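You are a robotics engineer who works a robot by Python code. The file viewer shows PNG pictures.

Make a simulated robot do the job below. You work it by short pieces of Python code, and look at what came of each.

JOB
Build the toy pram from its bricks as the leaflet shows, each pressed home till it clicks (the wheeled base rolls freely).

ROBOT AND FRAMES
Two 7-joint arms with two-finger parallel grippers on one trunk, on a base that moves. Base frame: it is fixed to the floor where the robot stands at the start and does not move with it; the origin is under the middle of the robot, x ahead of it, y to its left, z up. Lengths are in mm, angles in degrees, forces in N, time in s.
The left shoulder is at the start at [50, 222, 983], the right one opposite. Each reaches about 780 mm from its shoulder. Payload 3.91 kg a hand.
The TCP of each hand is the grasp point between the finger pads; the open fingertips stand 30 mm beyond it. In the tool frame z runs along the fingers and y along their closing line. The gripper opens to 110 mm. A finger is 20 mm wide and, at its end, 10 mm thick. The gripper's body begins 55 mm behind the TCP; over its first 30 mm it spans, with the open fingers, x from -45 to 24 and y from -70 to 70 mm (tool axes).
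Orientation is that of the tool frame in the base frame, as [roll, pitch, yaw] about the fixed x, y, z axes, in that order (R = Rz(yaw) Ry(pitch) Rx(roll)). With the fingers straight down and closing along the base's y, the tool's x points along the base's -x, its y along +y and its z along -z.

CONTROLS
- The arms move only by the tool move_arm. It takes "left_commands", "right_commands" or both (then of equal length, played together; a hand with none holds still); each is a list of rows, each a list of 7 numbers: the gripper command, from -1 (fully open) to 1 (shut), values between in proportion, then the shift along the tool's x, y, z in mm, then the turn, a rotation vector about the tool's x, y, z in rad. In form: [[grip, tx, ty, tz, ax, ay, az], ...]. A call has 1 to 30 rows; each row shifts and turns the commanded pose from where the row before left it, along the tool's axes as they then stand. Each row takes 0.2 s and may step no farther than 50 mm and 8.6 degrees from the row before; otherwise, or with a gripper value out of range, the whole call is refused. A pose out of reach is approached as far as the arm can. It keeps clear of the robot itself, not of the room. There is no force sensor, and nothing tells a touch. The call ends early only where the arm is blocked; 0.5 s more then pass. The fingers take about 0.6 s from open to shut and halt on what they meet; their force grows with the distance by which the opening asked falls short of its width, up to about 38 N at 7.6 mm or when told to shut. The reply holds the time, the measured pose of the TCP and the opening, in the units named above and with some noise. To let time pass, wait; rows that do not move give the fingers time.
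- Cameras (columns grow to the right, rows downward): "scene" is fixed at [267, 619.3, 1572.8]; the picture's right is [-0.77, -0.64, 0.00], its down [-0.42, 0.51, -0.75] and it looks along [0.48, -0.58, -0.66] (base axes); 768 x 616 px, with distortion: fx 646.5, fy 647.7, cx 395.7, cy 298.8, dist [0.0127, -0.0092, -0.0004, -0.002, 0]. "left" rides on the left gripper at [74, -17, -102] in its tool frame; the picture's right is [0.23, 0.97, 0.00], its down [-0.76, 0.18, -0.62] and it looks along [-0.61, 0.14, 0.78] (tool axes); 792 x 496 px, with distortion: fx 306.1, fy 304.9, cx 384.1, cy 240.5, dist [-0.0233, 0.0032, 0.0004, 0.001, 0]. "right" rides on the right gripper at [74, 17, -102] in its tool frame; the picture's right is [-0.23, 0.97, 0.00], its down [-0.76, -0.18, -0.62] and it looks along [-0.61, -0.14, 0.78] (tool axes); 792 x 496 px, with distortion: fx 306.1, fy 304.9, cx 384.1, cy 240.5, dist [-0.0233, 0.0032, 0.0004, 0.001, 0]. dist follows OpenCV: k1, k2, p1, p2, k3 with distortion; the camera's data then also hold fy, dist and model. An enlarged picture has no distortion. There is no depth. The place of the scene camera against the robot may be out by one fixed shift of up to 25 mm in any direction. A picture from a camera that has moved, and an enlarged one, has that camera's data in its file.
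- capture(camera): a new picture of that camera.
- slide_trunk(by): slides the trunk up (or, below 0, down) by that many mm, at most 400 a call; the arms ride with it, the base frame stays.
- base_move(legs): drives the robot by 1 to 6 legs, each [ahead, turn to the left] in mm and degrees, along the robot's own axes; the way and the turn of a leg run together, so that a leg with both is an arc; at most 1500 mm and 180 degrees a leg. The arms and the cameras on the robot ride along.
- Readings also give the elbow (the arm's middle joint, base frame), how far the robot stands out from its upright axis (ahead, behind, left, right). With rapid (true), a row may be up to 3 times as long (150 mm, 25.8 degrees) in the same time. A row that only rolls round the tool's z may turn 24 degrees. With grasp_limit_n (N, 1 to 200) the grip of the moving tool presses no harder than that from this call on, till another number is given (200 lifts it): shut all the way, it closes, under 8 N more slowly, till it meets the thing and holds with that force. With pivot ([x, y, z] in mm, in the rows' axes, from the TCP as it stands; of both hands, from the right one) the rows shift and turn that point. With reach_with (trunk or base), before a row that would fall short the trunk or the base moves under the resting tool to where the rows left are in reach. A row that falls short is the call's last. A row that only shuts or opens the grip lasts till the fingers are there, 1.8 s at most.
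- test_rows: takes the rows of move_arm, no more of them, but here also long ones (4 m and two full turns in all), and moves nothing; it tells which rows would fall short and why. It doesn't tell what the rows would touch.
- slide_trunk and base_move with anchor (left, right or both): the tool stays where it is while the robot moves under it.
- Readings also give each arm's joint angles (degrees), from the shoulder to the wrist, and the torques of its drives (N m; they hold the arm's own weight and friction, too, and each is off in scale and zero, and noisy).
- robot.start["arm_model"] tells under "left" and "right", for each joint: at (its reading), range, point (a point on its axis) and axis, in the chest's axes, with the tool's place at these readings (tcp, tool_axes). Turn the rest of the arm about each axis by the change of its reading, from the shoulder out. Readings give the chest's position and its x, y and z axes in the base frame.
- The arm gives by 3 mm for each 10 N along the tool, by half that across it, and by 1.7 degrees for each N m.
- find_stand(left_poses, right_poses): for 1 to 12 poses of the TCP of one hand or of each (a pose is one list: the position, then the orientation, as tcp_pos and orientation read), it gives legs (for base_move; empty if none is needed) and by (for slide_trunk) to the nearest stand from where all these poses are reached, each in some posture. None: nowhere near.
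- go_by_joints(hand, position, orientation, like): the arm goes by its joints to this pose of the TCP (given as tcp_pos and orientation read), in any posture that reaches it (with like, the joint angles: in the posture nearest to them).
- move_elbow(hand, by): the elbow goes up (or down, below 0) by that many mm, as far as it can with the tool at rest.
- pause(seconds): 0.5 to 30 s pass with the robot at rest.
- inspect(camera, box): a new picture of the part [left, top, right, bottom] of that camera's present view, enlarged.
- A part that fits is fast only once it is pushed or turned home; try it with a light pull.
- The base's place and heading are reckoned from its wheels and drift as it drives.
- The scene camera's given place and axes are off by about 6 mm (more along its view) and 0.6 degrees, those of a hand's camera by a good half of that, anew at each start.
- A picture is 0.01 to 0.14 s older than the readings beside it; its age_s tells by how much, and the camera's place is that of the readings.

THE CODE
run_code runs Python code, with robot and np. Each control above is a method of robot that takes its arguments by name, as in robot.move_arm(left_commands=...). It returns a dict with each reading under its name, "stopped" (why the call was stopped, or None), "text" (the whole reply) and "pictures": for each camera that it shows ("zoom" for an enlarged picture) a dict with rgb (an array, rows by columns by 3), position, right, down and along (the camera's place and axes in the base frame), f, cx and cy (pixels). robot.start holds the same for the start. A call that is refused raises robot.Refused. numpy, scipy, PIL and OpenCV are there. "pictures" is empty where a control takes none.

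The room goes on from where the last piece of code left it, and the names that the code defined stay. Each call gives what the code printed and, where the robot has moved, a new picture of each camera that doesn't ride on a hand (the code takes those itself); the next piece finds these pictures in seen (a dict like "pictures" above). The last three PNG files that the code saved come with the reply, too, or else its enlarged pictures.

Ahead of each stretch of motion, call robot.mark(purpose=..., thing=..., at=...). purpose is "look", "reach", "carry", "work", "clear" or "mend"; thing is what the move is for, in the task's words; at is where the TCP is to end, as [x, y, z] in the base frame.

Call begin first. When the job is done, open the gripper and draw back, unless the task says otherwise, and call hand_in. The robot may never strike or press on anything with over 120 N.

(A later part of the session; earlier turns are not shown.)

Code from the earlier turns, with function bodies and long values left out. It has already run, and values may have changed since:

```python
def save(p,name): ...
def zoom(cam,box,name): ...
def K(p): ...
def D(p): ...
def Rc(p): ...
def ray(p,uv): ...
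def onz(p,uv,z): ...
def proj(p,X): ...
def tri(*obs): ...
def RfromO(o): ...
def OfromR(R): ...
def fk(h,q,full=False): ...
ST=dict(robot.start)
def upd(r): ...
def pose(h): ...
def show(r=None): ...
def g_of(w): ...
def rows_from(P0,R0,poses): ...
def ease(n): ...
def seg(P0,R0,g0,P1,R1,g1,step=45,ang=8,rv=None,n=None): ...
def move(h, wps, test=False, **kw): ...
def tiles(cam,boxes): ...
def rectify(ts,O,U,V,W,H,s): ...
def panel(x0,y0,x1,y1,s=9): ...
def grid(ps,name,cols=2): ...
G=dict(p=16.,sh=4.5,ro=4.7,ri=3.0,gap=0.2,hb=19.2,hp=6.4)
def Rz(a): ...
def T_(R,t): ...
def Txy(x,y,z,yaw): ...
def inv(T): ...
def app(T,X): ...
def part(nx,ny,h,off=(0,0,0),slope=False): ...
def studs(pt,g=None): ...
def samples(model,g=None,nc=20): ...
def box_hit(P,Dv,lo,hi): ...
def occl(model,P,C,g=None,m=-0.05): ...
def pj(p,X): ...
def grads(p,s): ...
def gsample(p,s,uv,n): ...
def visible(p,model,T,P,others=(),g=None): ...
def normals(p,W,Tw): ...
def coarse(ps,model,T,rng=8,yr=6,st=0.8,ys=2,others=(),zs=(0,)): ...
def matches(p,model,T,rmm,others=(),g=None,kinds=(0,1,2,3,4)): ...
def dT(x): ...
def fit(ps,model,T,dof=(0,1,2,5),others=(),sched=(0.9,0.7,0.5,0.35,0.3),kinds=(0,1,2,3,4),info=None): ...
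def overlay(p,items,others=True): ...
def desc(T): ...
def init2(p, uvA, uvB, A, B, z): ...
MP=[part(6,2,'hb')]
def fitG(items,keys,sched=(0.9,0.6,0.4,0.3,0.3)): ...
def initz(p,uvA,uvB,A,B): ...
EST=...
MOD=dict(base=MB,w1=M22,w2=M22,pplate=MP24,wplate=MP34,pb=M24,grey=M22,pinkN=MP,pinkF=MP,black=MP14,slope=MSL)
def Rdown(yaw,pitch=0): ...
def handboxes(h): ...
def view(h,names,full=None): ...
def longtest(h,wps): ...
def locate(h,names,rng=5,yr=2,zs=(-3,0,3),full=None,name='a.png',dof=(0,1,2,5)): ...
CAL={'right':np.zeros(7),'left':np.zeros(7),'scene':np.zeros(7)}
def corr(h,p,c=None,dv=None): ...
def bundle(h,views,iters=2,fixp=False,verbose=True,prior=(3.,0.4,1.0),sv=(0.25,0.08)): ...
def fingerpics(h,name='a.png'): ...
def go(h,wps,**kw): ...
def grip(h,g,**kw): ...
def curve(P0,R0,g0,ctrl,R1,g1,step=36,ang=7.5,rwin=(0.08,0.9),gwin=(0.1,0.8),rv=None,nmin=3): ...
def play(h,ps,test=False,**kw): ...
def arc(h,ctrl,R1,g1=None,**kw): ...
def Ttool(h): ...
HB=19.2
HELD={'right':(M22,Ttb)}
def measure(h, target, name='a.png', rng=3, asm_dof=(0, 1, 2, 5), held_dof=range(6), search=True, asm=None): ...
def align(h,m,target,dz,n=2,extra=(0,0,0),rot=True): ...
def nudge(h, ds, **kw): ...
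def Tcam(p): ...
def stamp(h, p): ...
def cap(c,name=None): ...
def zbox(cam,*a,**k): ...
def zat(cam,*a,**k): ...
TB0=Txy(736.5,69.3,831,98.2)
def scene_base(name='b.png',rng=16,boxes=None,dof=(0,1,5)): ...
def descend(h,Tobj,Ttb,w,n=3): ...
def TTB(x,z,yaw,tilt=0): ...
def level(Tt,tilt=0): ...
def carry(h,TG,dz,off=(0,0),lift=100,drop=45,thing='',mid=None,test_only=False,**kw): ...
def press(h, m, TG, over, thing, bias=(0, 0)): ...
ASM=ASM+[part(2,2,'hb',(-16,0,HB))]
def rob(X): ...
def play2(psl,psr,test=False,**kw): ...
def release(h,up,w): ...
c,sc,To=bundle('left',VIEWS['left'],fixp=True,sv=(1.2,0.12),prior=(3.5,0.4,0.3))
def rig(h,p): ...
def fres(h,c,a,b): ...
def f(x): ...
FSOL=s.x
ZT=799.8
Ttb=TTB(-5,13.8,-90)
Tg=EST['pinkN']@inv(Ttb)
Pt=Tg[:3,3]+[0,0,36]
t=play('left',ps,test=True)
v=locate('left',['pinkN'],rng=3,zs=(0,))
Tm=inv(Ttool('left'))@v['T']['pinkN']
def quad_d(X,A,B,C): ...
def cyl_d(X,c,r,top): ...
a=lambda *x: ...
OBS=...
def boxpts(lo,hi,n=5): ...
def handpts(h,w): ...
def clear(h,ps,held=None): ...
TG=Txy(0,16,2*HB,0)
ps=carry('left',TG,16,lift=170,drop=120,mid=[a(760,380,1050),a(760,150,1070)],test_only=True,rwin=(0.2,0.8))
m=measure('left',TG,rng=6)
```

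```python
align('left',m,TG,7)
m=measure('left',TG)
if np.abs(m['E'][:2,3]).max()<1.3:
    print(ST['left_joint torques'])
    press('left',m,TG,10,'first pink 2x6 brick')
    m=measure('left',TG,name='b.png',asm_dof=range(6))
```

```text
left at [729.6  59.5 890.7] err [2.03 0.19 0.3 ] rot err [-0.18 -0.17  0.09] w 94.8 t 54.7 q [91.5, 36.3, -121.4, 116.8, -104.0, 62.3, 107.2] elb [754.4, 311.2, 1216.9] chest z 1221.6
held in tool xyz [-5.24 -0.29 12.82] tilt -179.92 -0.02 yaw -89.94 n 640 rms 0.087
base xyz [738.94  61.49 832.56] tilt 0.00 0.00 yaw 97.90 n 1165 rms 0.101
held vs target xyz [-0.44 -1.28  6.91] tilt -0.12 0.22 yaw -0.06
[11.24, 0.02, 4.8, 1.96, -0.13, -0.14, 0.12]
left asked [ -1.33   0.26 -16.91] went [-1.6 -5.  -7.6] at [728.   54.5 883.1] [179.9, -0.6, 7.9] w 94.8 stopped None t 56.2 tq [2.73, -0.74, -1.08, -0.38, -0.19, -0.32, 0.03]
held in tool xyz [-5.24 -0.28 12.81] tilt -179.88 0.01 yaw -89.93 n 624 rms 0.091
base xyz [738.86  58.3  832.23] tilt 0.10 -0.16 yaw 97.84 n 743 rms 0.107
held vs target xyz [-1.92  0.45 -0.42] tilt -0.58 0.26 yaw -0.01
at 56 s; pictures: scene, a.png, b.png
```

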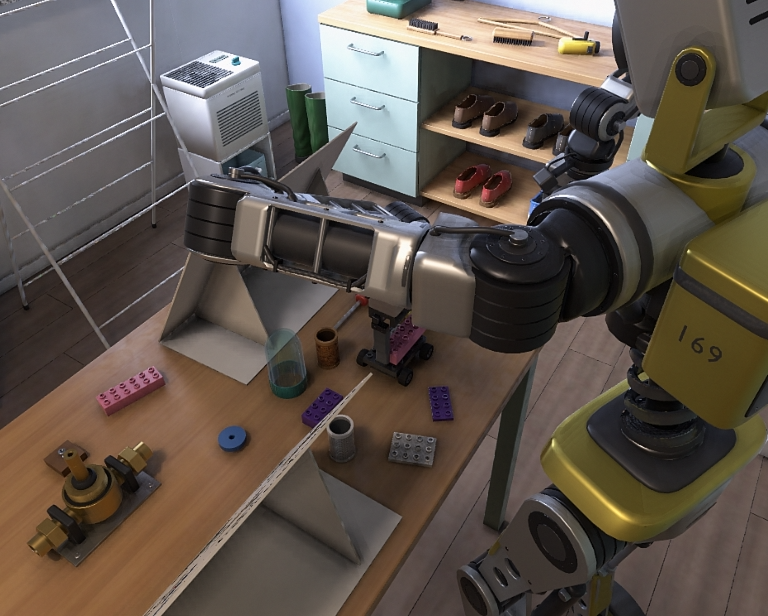

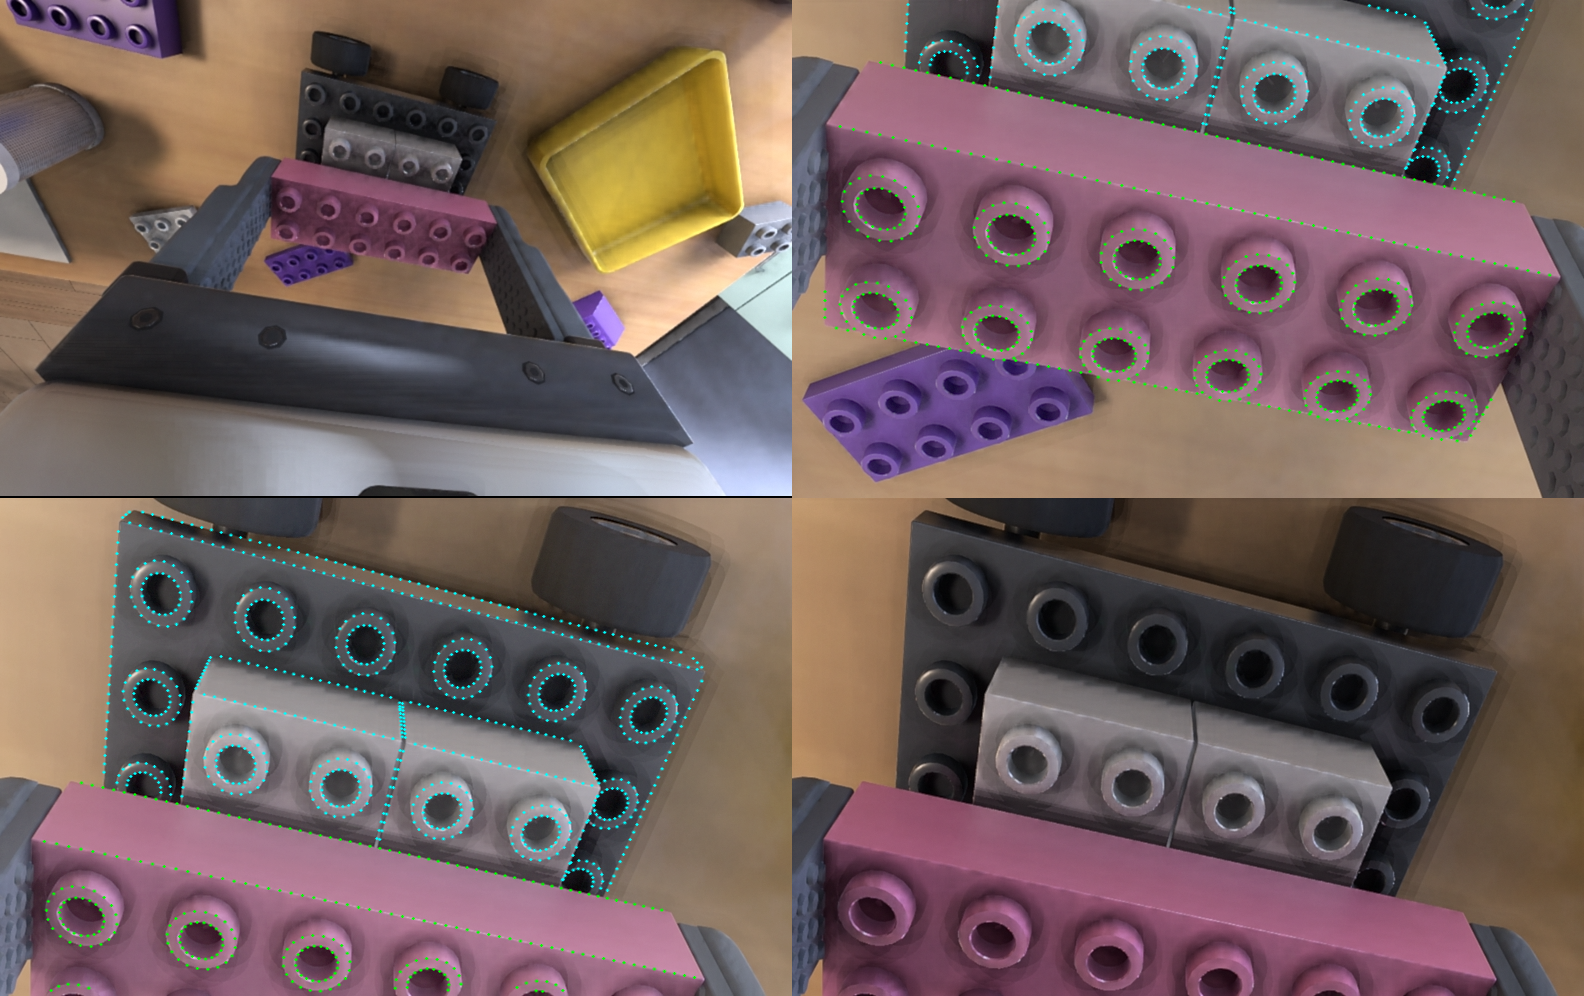

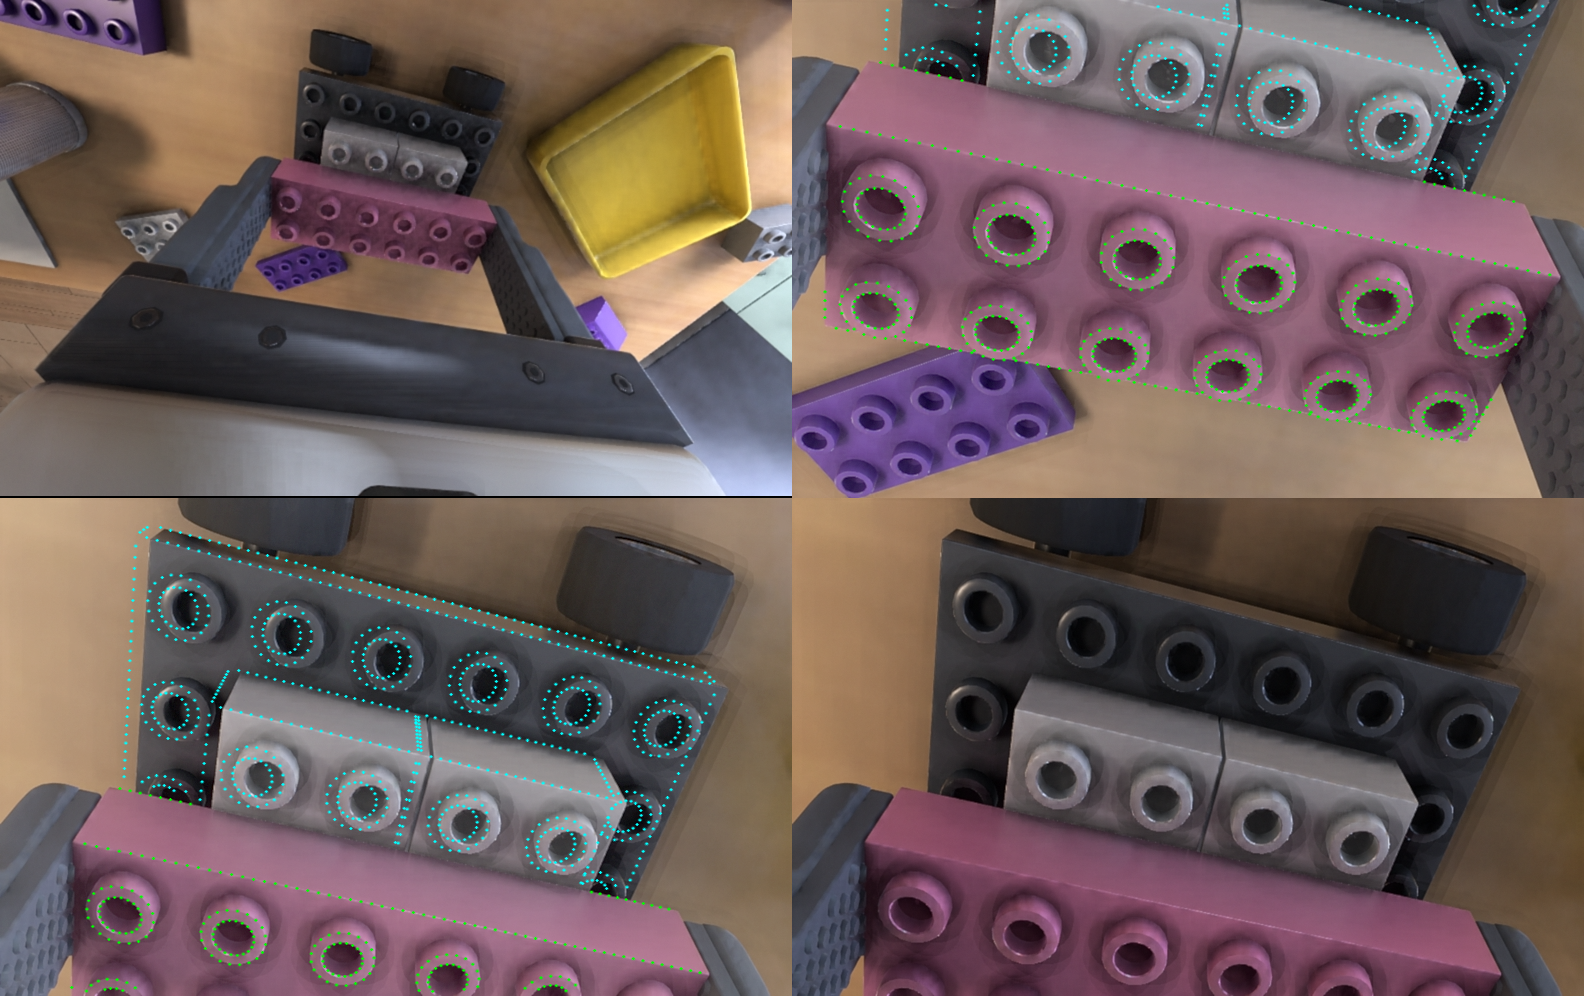

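```python
EST['base']=m['Th']@inv(TG)
m=measure('left',TG,name='b.png',asm_dof=range(6))
```

```text
held in tool xyz [-5.24 -0.28 12.81] tilt -179.88 0.01 yaw -89.92 n 618 rms 0.089
base xyz [739.12  56.3  832.2 ] tilt 0.03 0.02 yaw 97.87 n 1136 rms 0.097
held vs target xyz [-0.03  0.39 -0.38] tilt -0.51 0.07 yaw -0.05
at 56 s; pictures: b.png
```

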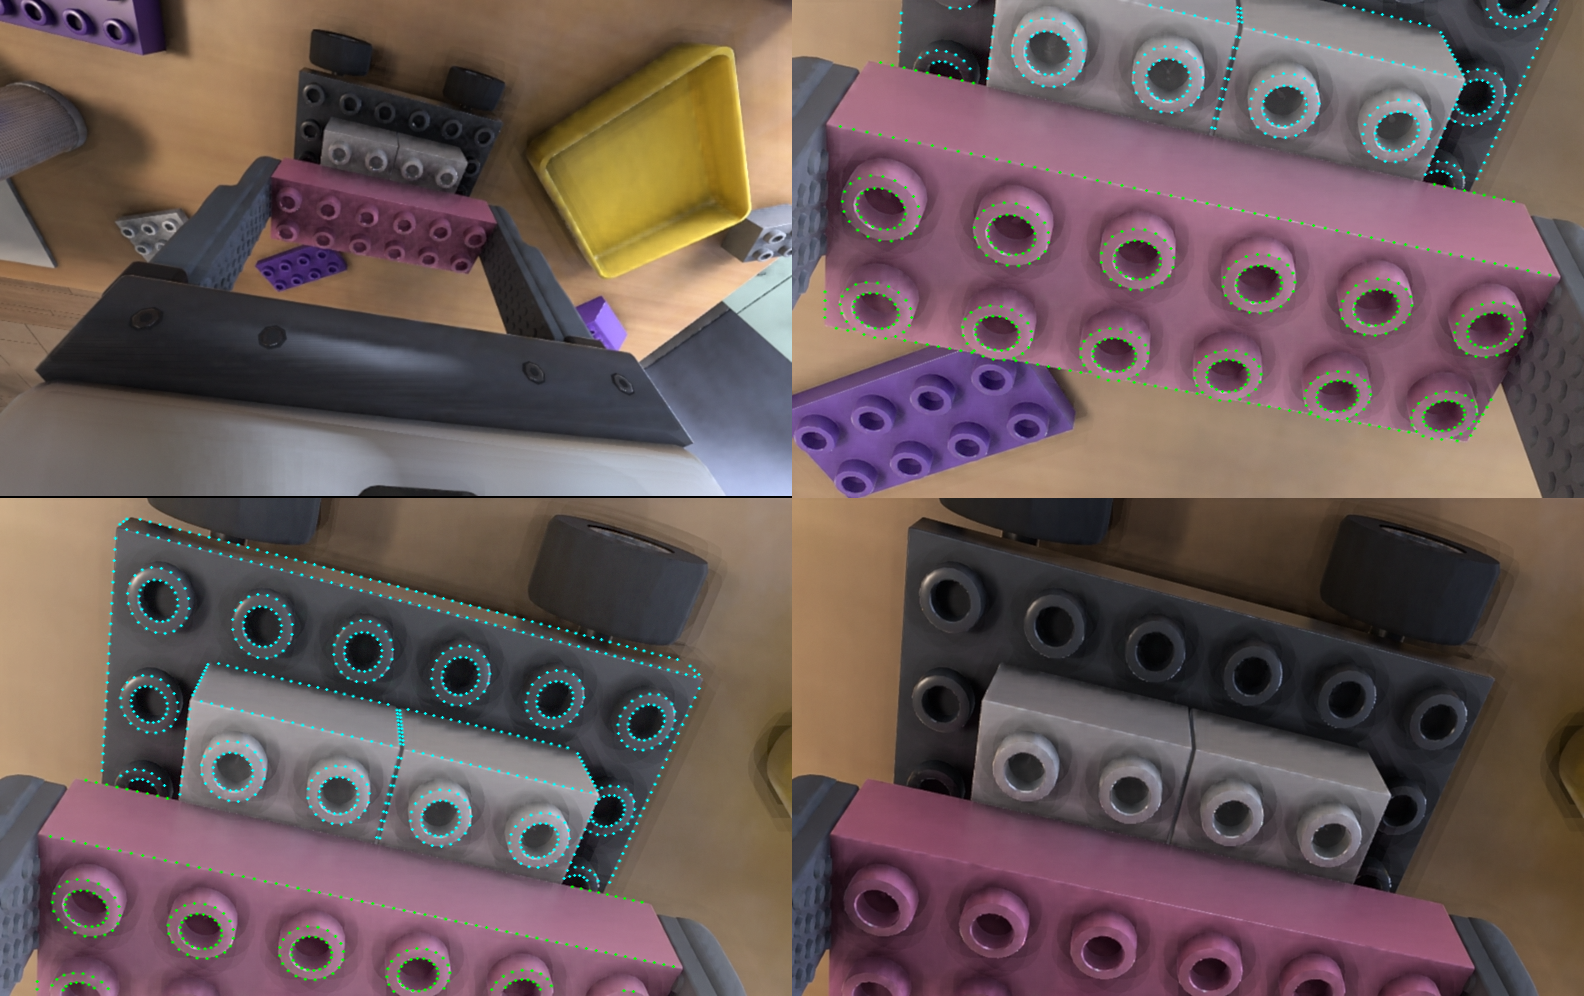

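```python
robot.mark(purpose='clear',thing='first pink 2x6 brick',at=[728.,58.,930.])
release('left',9.5,110)
HELD['left']=(MP,HELD['left'][1]);EST['base']=Ttool('left')@HELD['left'][1]@inv(TG)
m=measure('left',TG,name='b.png',rng=4)
EST['pinkF']=Txy(1011.7,377.6,ZT+19.2,81.9)
Ttb=TTB(1,30-14.2,-90,tilt=-14);Tg=EST['pinkF']@inv(Ttb);print(desc(Tg))
P0=pose('left')[0];Pt=Tg[:3,3]+[-3,3,42]
ps=arc('left',[P0+[0,0,150],a(750,150,1060),a(760,400,1050),Pt+[-25,10,130],Pt],Tg[:3,:3],rwin=(0.2,0.85))
print(np.array([np.r_[p[0],OfromR(p[1])] for p in ps]));print(play('left',ps+[(Tg[:3,3],Tg[:3,:3],-1)],test=True));clear('left',ps+[(Tg[:3,3],Tg[:3,:3],-1)])
```

```text
left released [727.2, 57.1, 882.5] 109.6 None
held in tool xyz [-4.76  0.31 11.7 ] tilt 179.74 0.15 yaw -90.00 n 673 rms 0.090
base xyz [738.85  58.37 832.69] tilt -0.18 0.19 yaw 97.87 n 1117 rms 0.097
held vs target xyz [-0.13  0.29 -0.26] tilt -0.38 -0.15 yaw -0.07
xyz [1003.52  378.76  833.91] tilt 180.00 -14.00 yaw -8.10
[[ 727.36   57.79  901.94  179.8    -0.3     7.8 ]
 [ 728.62   63.74  936.73  179.8    -0.3     7.8 ]
 [ 731.53   78.16  968.76  179.8    -0.3     7.8 ]
 [ 736.47  101.64  994.56  179.79   -0.35    7.74]
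 [ 743.54  131.14 1012.59  179.66   -1.55    6.36]
 [ 752.7   163.28 1024.06  179.56   -2.75    4.98]
 [ 764.07  196.11 1030.58  179.48   -3.95    3.6 ]
 [ 777.86  228.56 1033.21  179.43   -5.15    2.22]
 [ 794.3   259.86 1032.56  179.41   -6.36    0.84]
 [ 813.57  289.27 1028.86  179.43   -7.56   -0.55]
 [ 835.74  315.97 1022.14  179.47   -8.77   -1.94]
 [ 860.59  339.1  1012.32  179.54   -9.97   -3.34]
 [ 887.54  357.83  999.22  179.64  -11.17   -4.74]
 [ 915.54  371.6   982.64  179.77  -12.37   -6.15]
 [ 943.13  380.24  962.33  179.93  -13.56   -7.57]
 [ 968.35  384.09  937.9   180.    -14.     -8.1 ]
 [ 988.6   384.06  908.99  180.    -14.     -8.1 ]
 [ 998.02  382.56  886.19  180.    -14.     -8.1 ]
 [1000.52  381.76  875.91  180.    -14.     -8.1 ]]
('every row is in reach', 20)
clearance {'st1': 34, 'dome': 70, 'brown': 72, 'valve': 37, 'wood': 27, 'tray': 55}
at 57 s; pictures: scene, b.png
```

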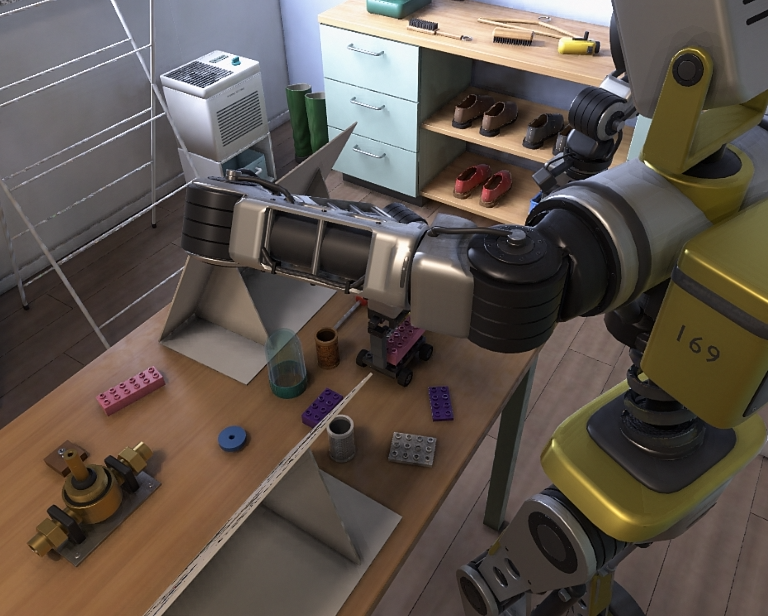

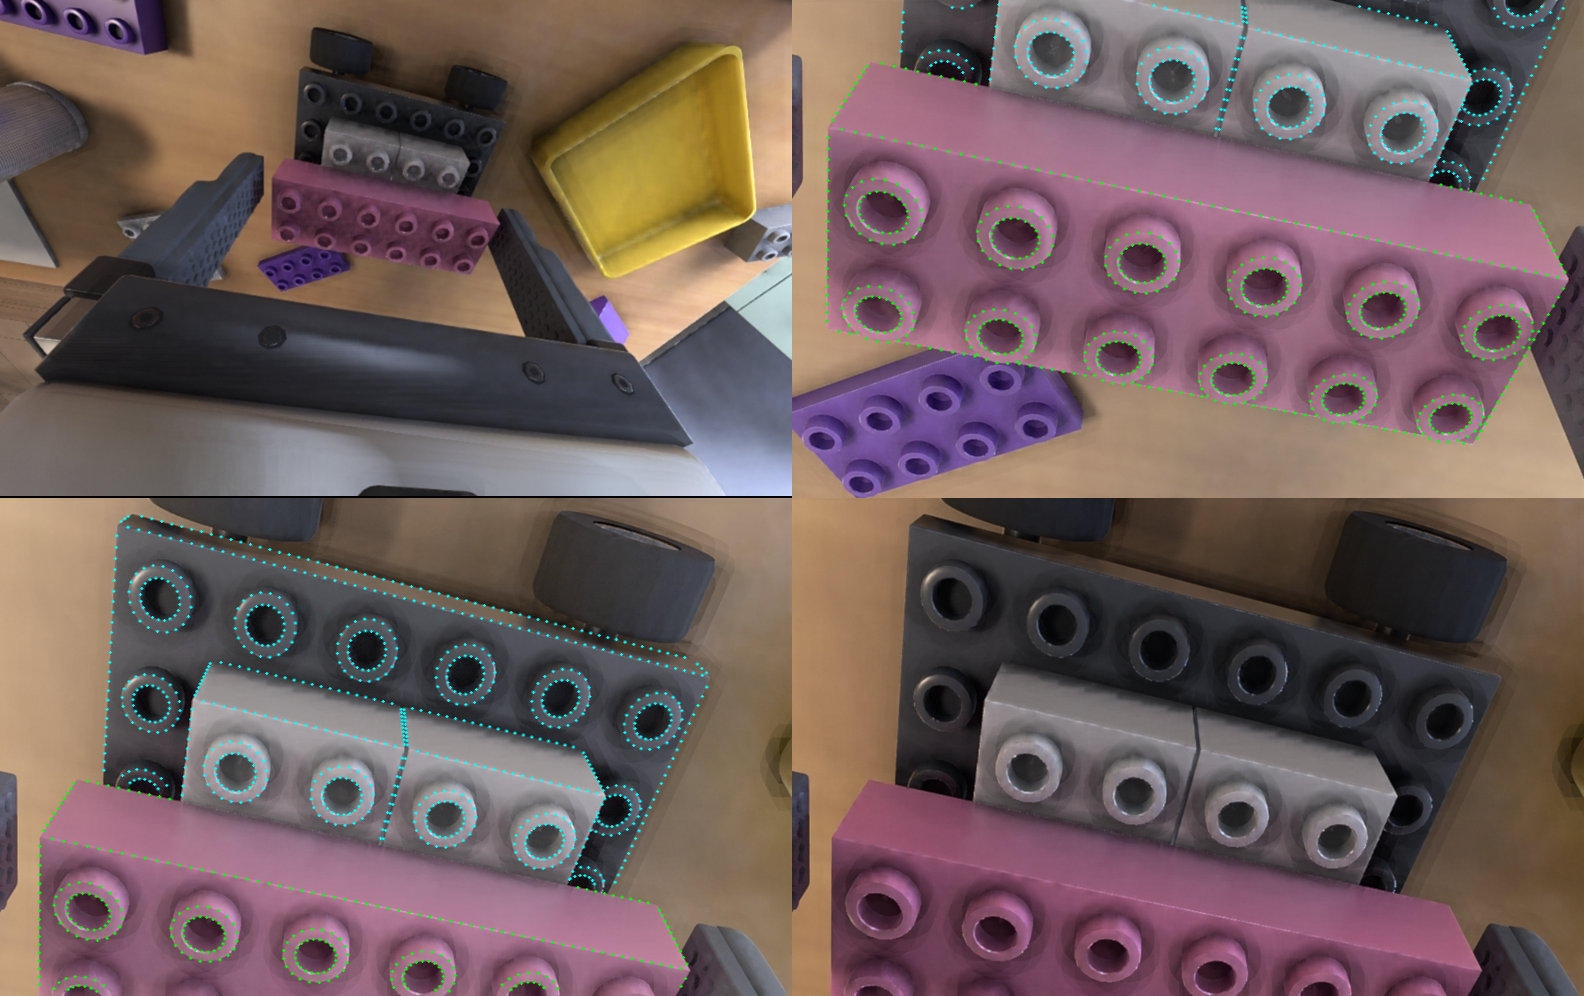

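```python
ASM=ASM+[part(6,2,'hb',(0,16,2*HB))];MOD['base']=ASM
robot.mark(purpose='reach',thing='second pink 2x6 brick',at=[float(x) for x in Tg[:3,3]])
play('left',ps)
v=locate('left',['pinkF']);v['cal']=CAL['left'].copy();print('in tool',desc(inv(Ttool('left'))@v['T']['pinkF']))
```

```text
left at [1000.1  384.6  875.1] err [-0.42  2.84 -0.81] rot err [-0.19  0.03  0.15] w 109.6 t 61.3 q [81.9, 56.4, -116.8, 51.9, -71.0, 47.2, -0.8] elb [697.7, 406.2, 1194.7] chest z 1227.2
pinkF xyz [1011.74  378.24  819.25] tilt 0.00 0.00 yaw 81.85 n 691 rms 0.068
in tool xyz [-1.48  4.5  57.21] tilt -166.00 0.14 yaw -89.76
at 61 s; pictures: scene, a.png
```

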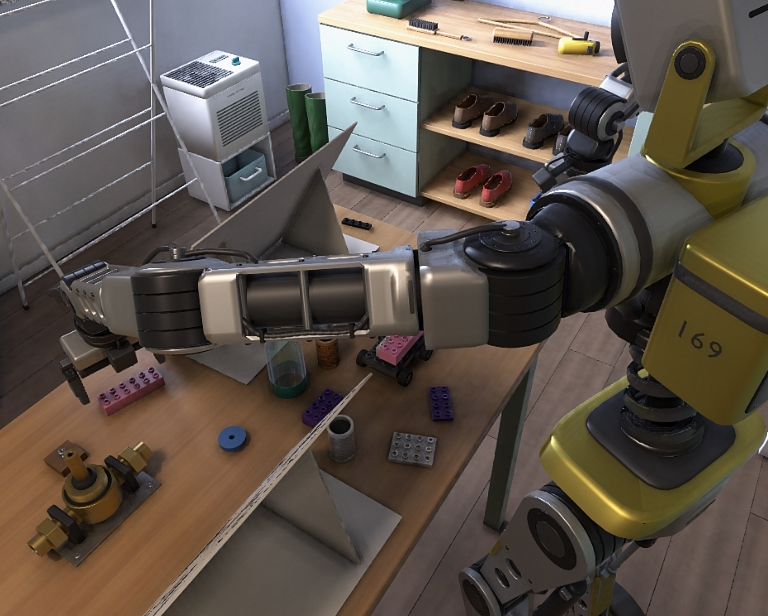

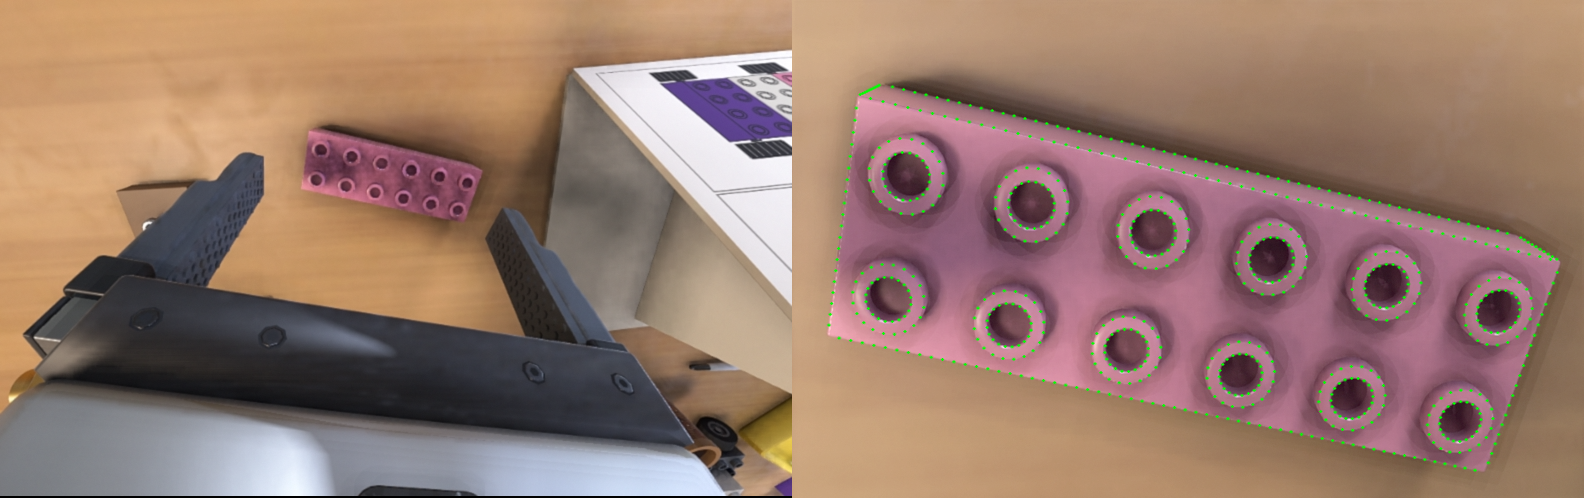

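```python
descend('left',v['T']['pinkF'],Ttb,110)
v=locate('left',['pinkF'],rng=3,zs=(0,));v['cal']=CAL['left'].copy();Tm=inv(Ttool('left'))@v['T']['pinkF'];print('in tool',desc(Tm),'wanted',Ttb[:3,3])
if abs(Tm[1,3])<4 and np.abs(Tm[[0,2],3]-Ttb[[0,2],3]).max()<2.2:
    grip('left',1.0);Tm[1,3]=0;HELD['left']=(MP,Tm)
print(desc(scene_base(rng=10)))
TG=Txy(0,-16,2*HB,0)
ps=carry('left',TG,27,off=(0,-3),lift=130,drop=110,mid=[a(760,420,1040),a(770,150,1070)],test_only=True,rwin=(0.2,0.8))
clear('left',ps,HELD['left']+(96,))
```

```text
left at [1002.5  378.6  834.7] err [-1.06 -0.81  0.54] rot err [0.4  0.04 0.15] w 109.6 t 62.3 q [74.7, 51.0, -114.9, 44.2, -68.1, 43.9, -3.6] elb [706.8, 382.9, 1164.8] chest z 1227.2
pinkF xyz [1011.46  378.63  820.38] tilt 0.00 0.00 yaw 81.82 n 709 rms 0.064
in tool xyz [ 5.17 -1.18 16.04] tilt -166.10 -0.42 yaw -89.92 wanted [ 4.41  0.   16.46]
left grip 94.6 [1002.6, 378.6, 834.8] None
scene: base change since start xyz [-11.95   0.57   0.  ] tilt 0.00 0.00 yaw -0.19
xyz [737.64  57.39 832.3 ] tilt 0.00 0.00 yaw 98.01
[[1000.6   378.87  853.54 -179.6   -13.9    -8.1 ]
 [ 988.31  379.63  885.44 -179.6   -13.9    -8.1 ]
 [ 968.68  378.74  913.51 -179.6   -13.9    -8.1 ]
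 [ 945.1   374.71  938.08 -179.6   -13.9    -8.04]
 [ 919.67  366.69  959.64 -179.62  -13.92   -6.51]
 [ 893.85  354.17  978.41 -179.63  -13.94   -4.98]
 [ 868.86  336.97  994.39 -179.65  -13.96   -3.45]
 [ 845.67  315.35 1007.45 -179.67  -13.98   -1.92]
 [ 824.97  289.91 1017.46 -179.69  -13.99   -0.4 ]
 [ 807.09  261.45 1024.29 -179.71  -14.01    1.13]
 [ 792.07  230.82 1027.84 -179.73  -14.03    2.66]
 [ 779.73  198.82 1027.87 -179.75  -14.05    4.19]
 [ 769.82  166.22 1023.95 -179.77  -14.06    5.72]
 [ 762.05  134.   1015.18 -179.79  -14.08    7.25]
 [ 756.15  103.83 1000.09 -179.8   -14.08    8.  ]
 [ 751.96   79.03  976.98 -179.8   -14.08    8.  ]
 [ 749.44   64.11  946.4  -179.8   -14.08    8.  ]
 [ 748.69   60.2   922.74 -179.8   -14.08    8.  ]
 [ 748.61   59.86  912.45 -179.8   -14.08    8.  ]]
('every row is in reach', 19)
clearance {'st1': 32, 'dome': 56, 'brown': 43, 'valve': 38, 'wood': 34, 'tray': 64}
at 63 s; pictures: scene, a.png, b.png
```

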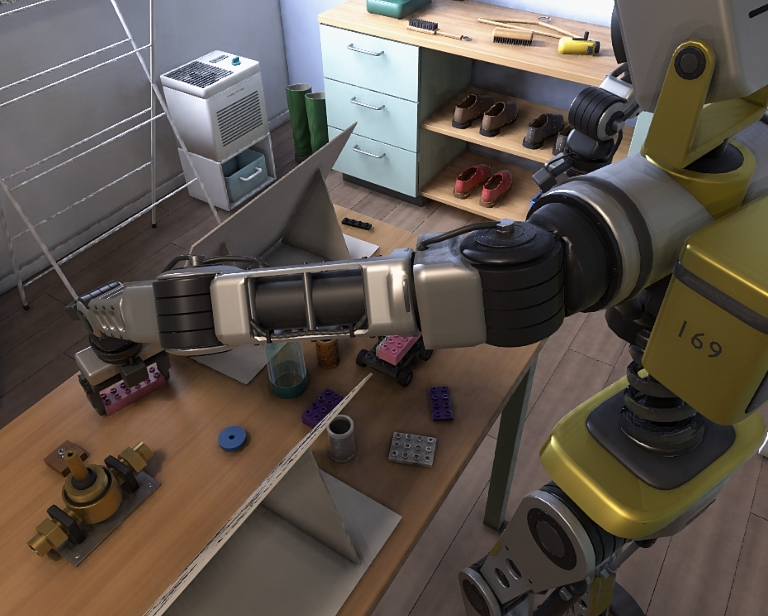

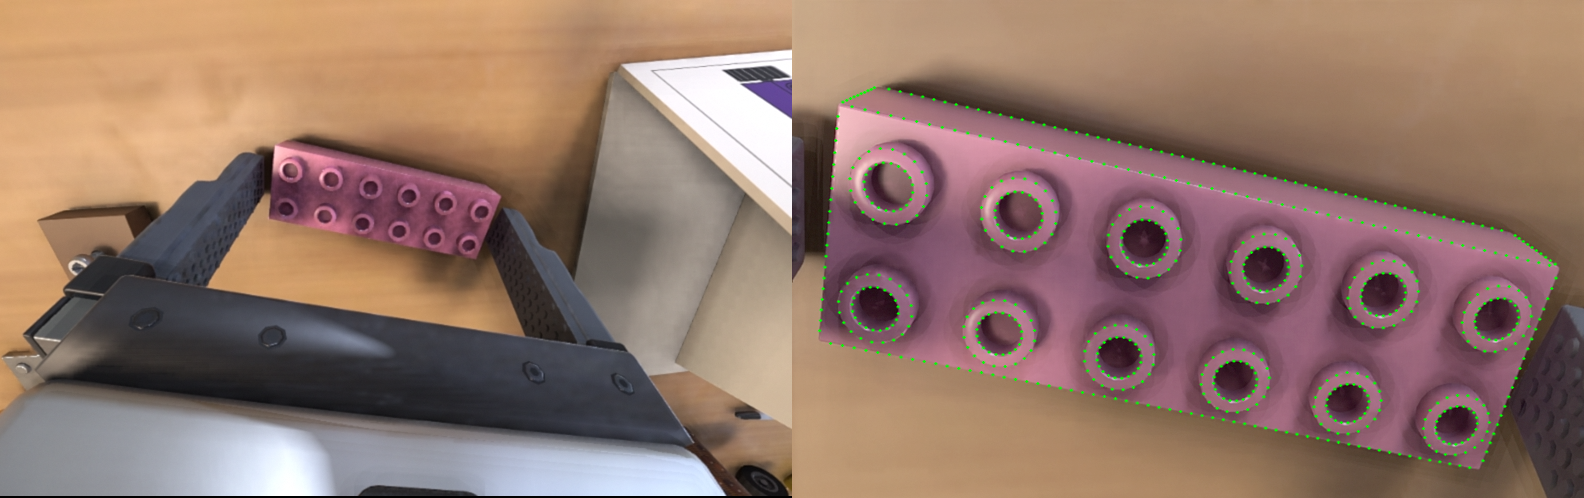

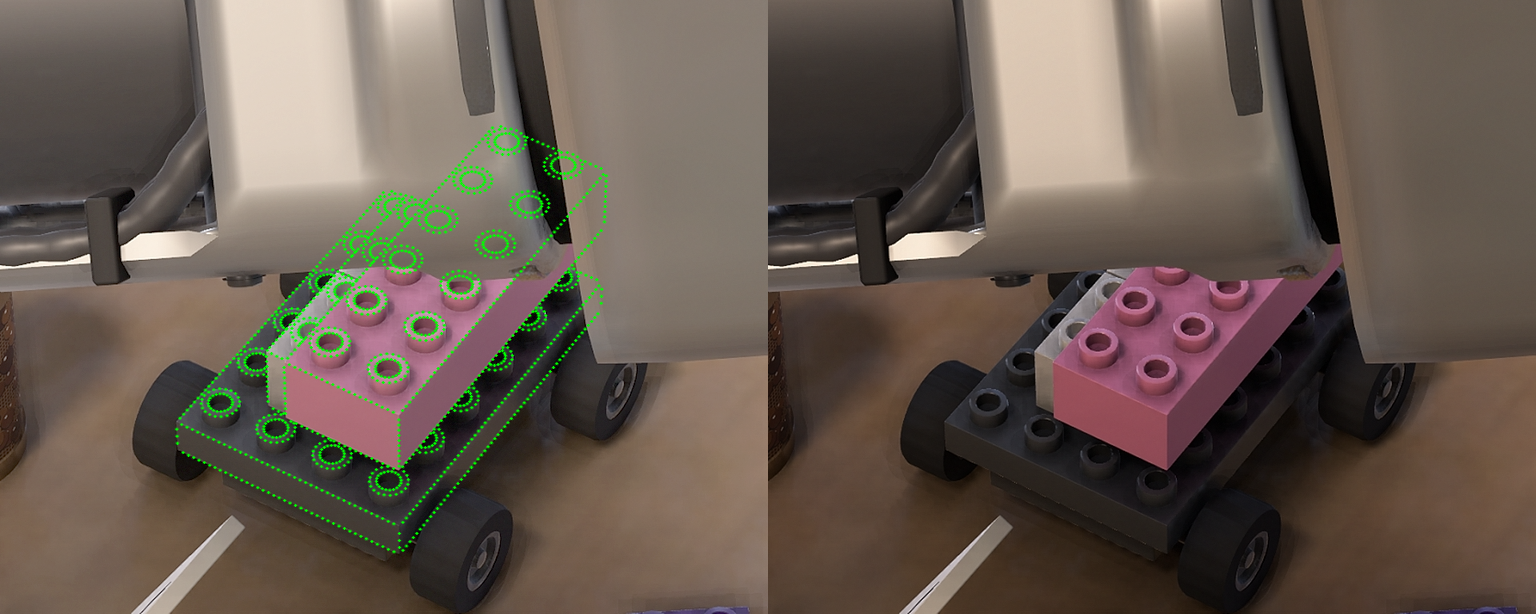

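```python
carry('left',TG,18,off=(0,-6),lift=130,drop=115,mid=[a(760,420,1040),a(770,150,1070)],rwin=(0.2,0.8),thing='second pink 2x6 brick')
m=measure('left',TG,rng=6)
```

```text
left at [751.9  62.1 903.8] err [0.28 1.85 0.34] rot err [ 0.01 -0.12  0.  ] w 94.6 t 67.6 q [90.2, 35.8, -119.4, 120.8, -119.8, 71.1, 117.4] elb [750.5, 311.6, 1213.9] chest z 1223.8
held in tool xyz [ 4.89 -0.39 16.14] tilt -166.14 -0.64 yaw -90.02 n 667 rms 0.082
base xyz [738.75  58.91 831.45] tilt -0.18 0.19 yaw 97.96 n 1023 rms 0.094
held vs target xyz [ 1.6  -6.35 19.43] tilt -0.16 0.23 yaw -0.05
at 68 s; pictures: scene, a.png
```

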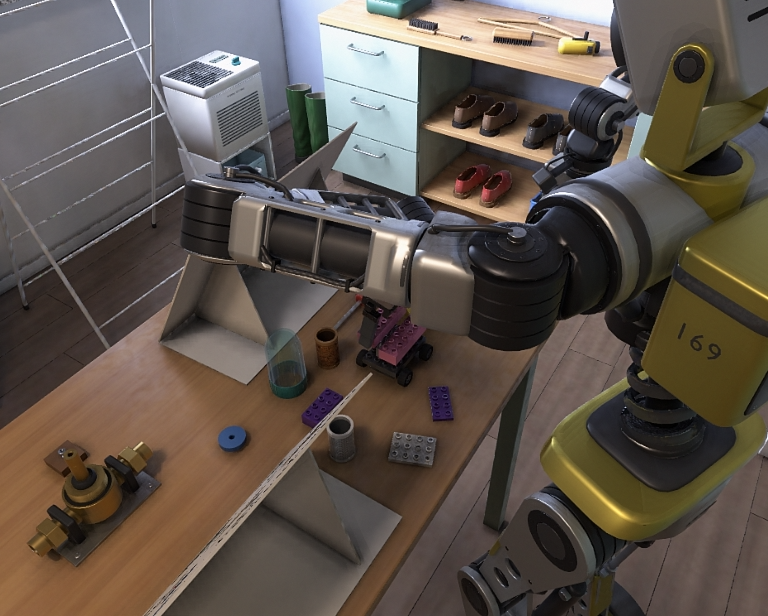

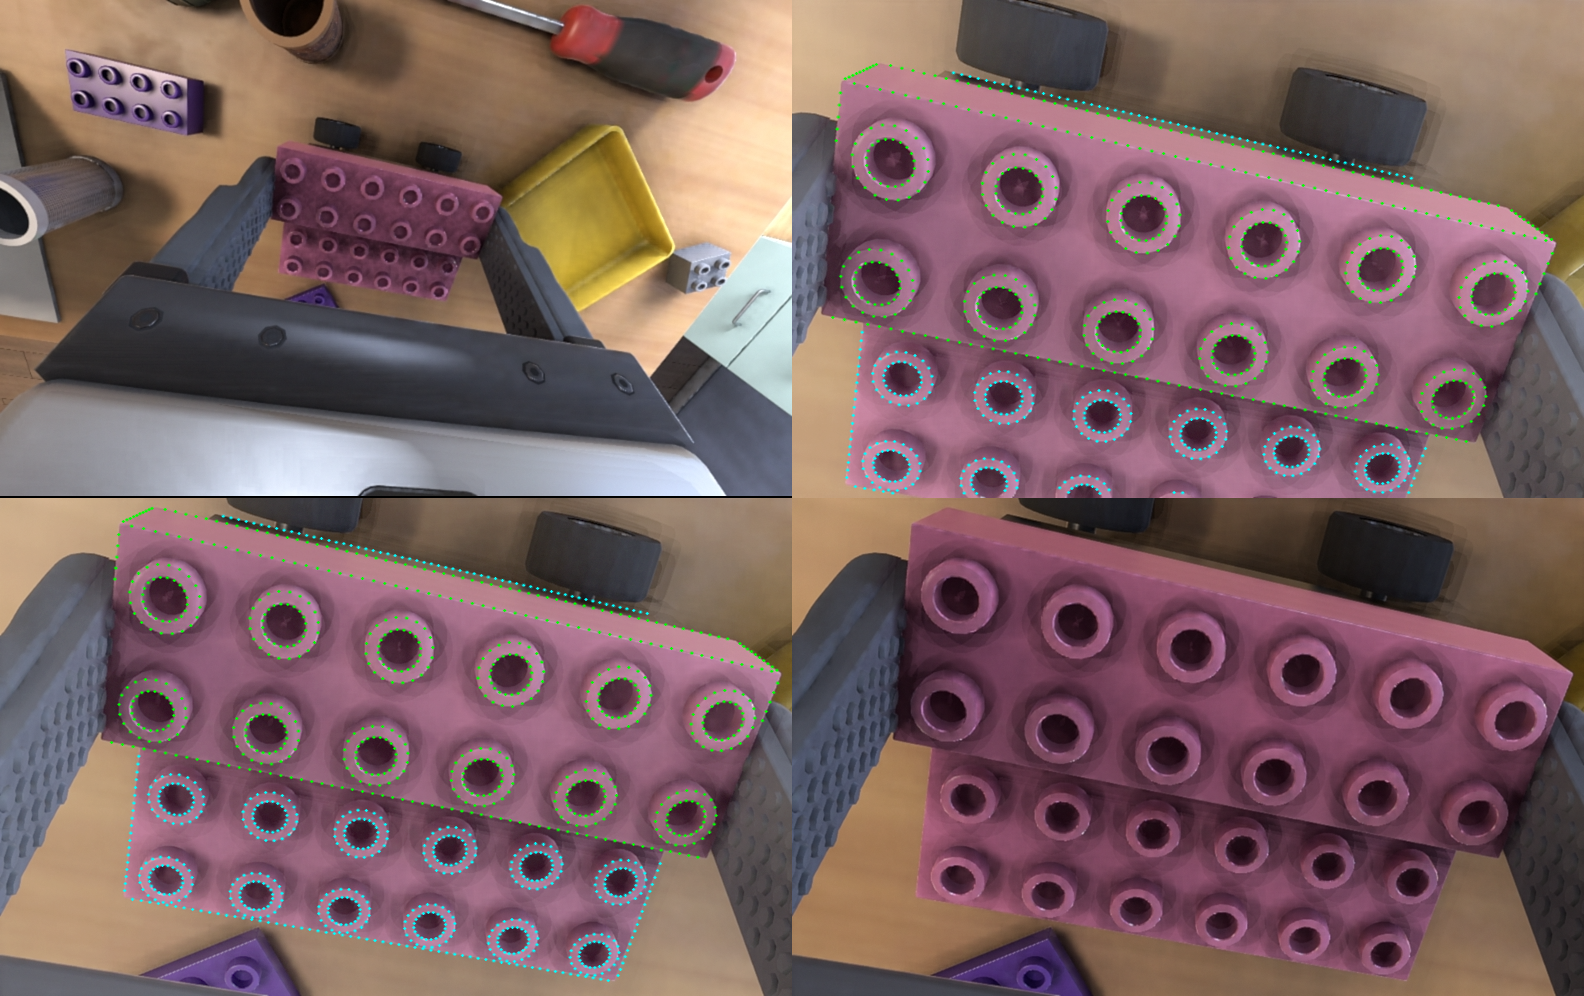

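```python
def flat(T): return Txy(*T[:3,3],OfromR(T[:3,:3])[2])
EST['base']=flat(EST['base']);m=measure('left',TG)
align('left',m,TG,7.5,extra=(0,-1.0,0))
m=measure('left',TG)
if np.abs(m['E'][:2,3]).max()<1.8:
    press('left',m,TG,10,'second pink 2x6 brick',bias=(0,-0.2))
    EST['base']=flat(Ttool('left')@HELD['left'][1]@inv(TG))
    m=measure('left',TG,name='b.png',rng=4)
```

```text
held in tool xyz [ 4.88 -0.38 16.16] tilt -166.15 -0.64 yaw -90.03 n 674 rms 0.083
base xyz [738.68  59.01 831.52] tilt 0.00 0.00 yaw 97.87 n 1006 rms 0.105
held vs target xyz [ 1.71 -6.21 19.41] tilt -0.35 0.44 yaw 0.05
left at [745.5  57.4 893.8] err [-1.57 -2.2   1.86] rot err [-0.14 -0.07  0.02] w 94.6 t 68.4 q [88.3, 34.2, -119.7, 119.9, -121.0, 71.1, 118.7] elb [750.1, 303.2, 1207.0] chest z 1223.8
held in tool xyz [ 4.91 -0.38 16.13] tilt -166.19 -0.60 yaw -90.00 n 669 rms 0.084
base xyz [738.3   57.86 833.12] tilt 0.00 0.00 yaw 97.77 n 1121 rms 0.114
held vs target xyz [-0.89  0.29  7.81] tilt -0.09 0.10 yaw 0.11
left asked [  0.37   0.95 -17.81] went [ 1.7 -1.5 -8.2] at [747.2  55.9 885.6] [-179.6, -14.1, 7.8] w 94.6 stopped None t 69.9 tq [3.65, 0.38, -0.57, 0.44, 0.25, -0.5, 0.14]
held in tool xyz [ 4.92 -0.37 16.13] tilt -166.14 -0.58 yaw -89.98 n 679 rms 0.076
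base xyz [739.84  55.37 832.76] tilt 0.00 0.00 yaw 97.56 n 878 rms 0.112
held vs target xyz [ 0.07 -0.07  0.  ] tilt -0.24 0.16 yaw 0.17
at 70 s; pictures: scene, a.png, b.png
```

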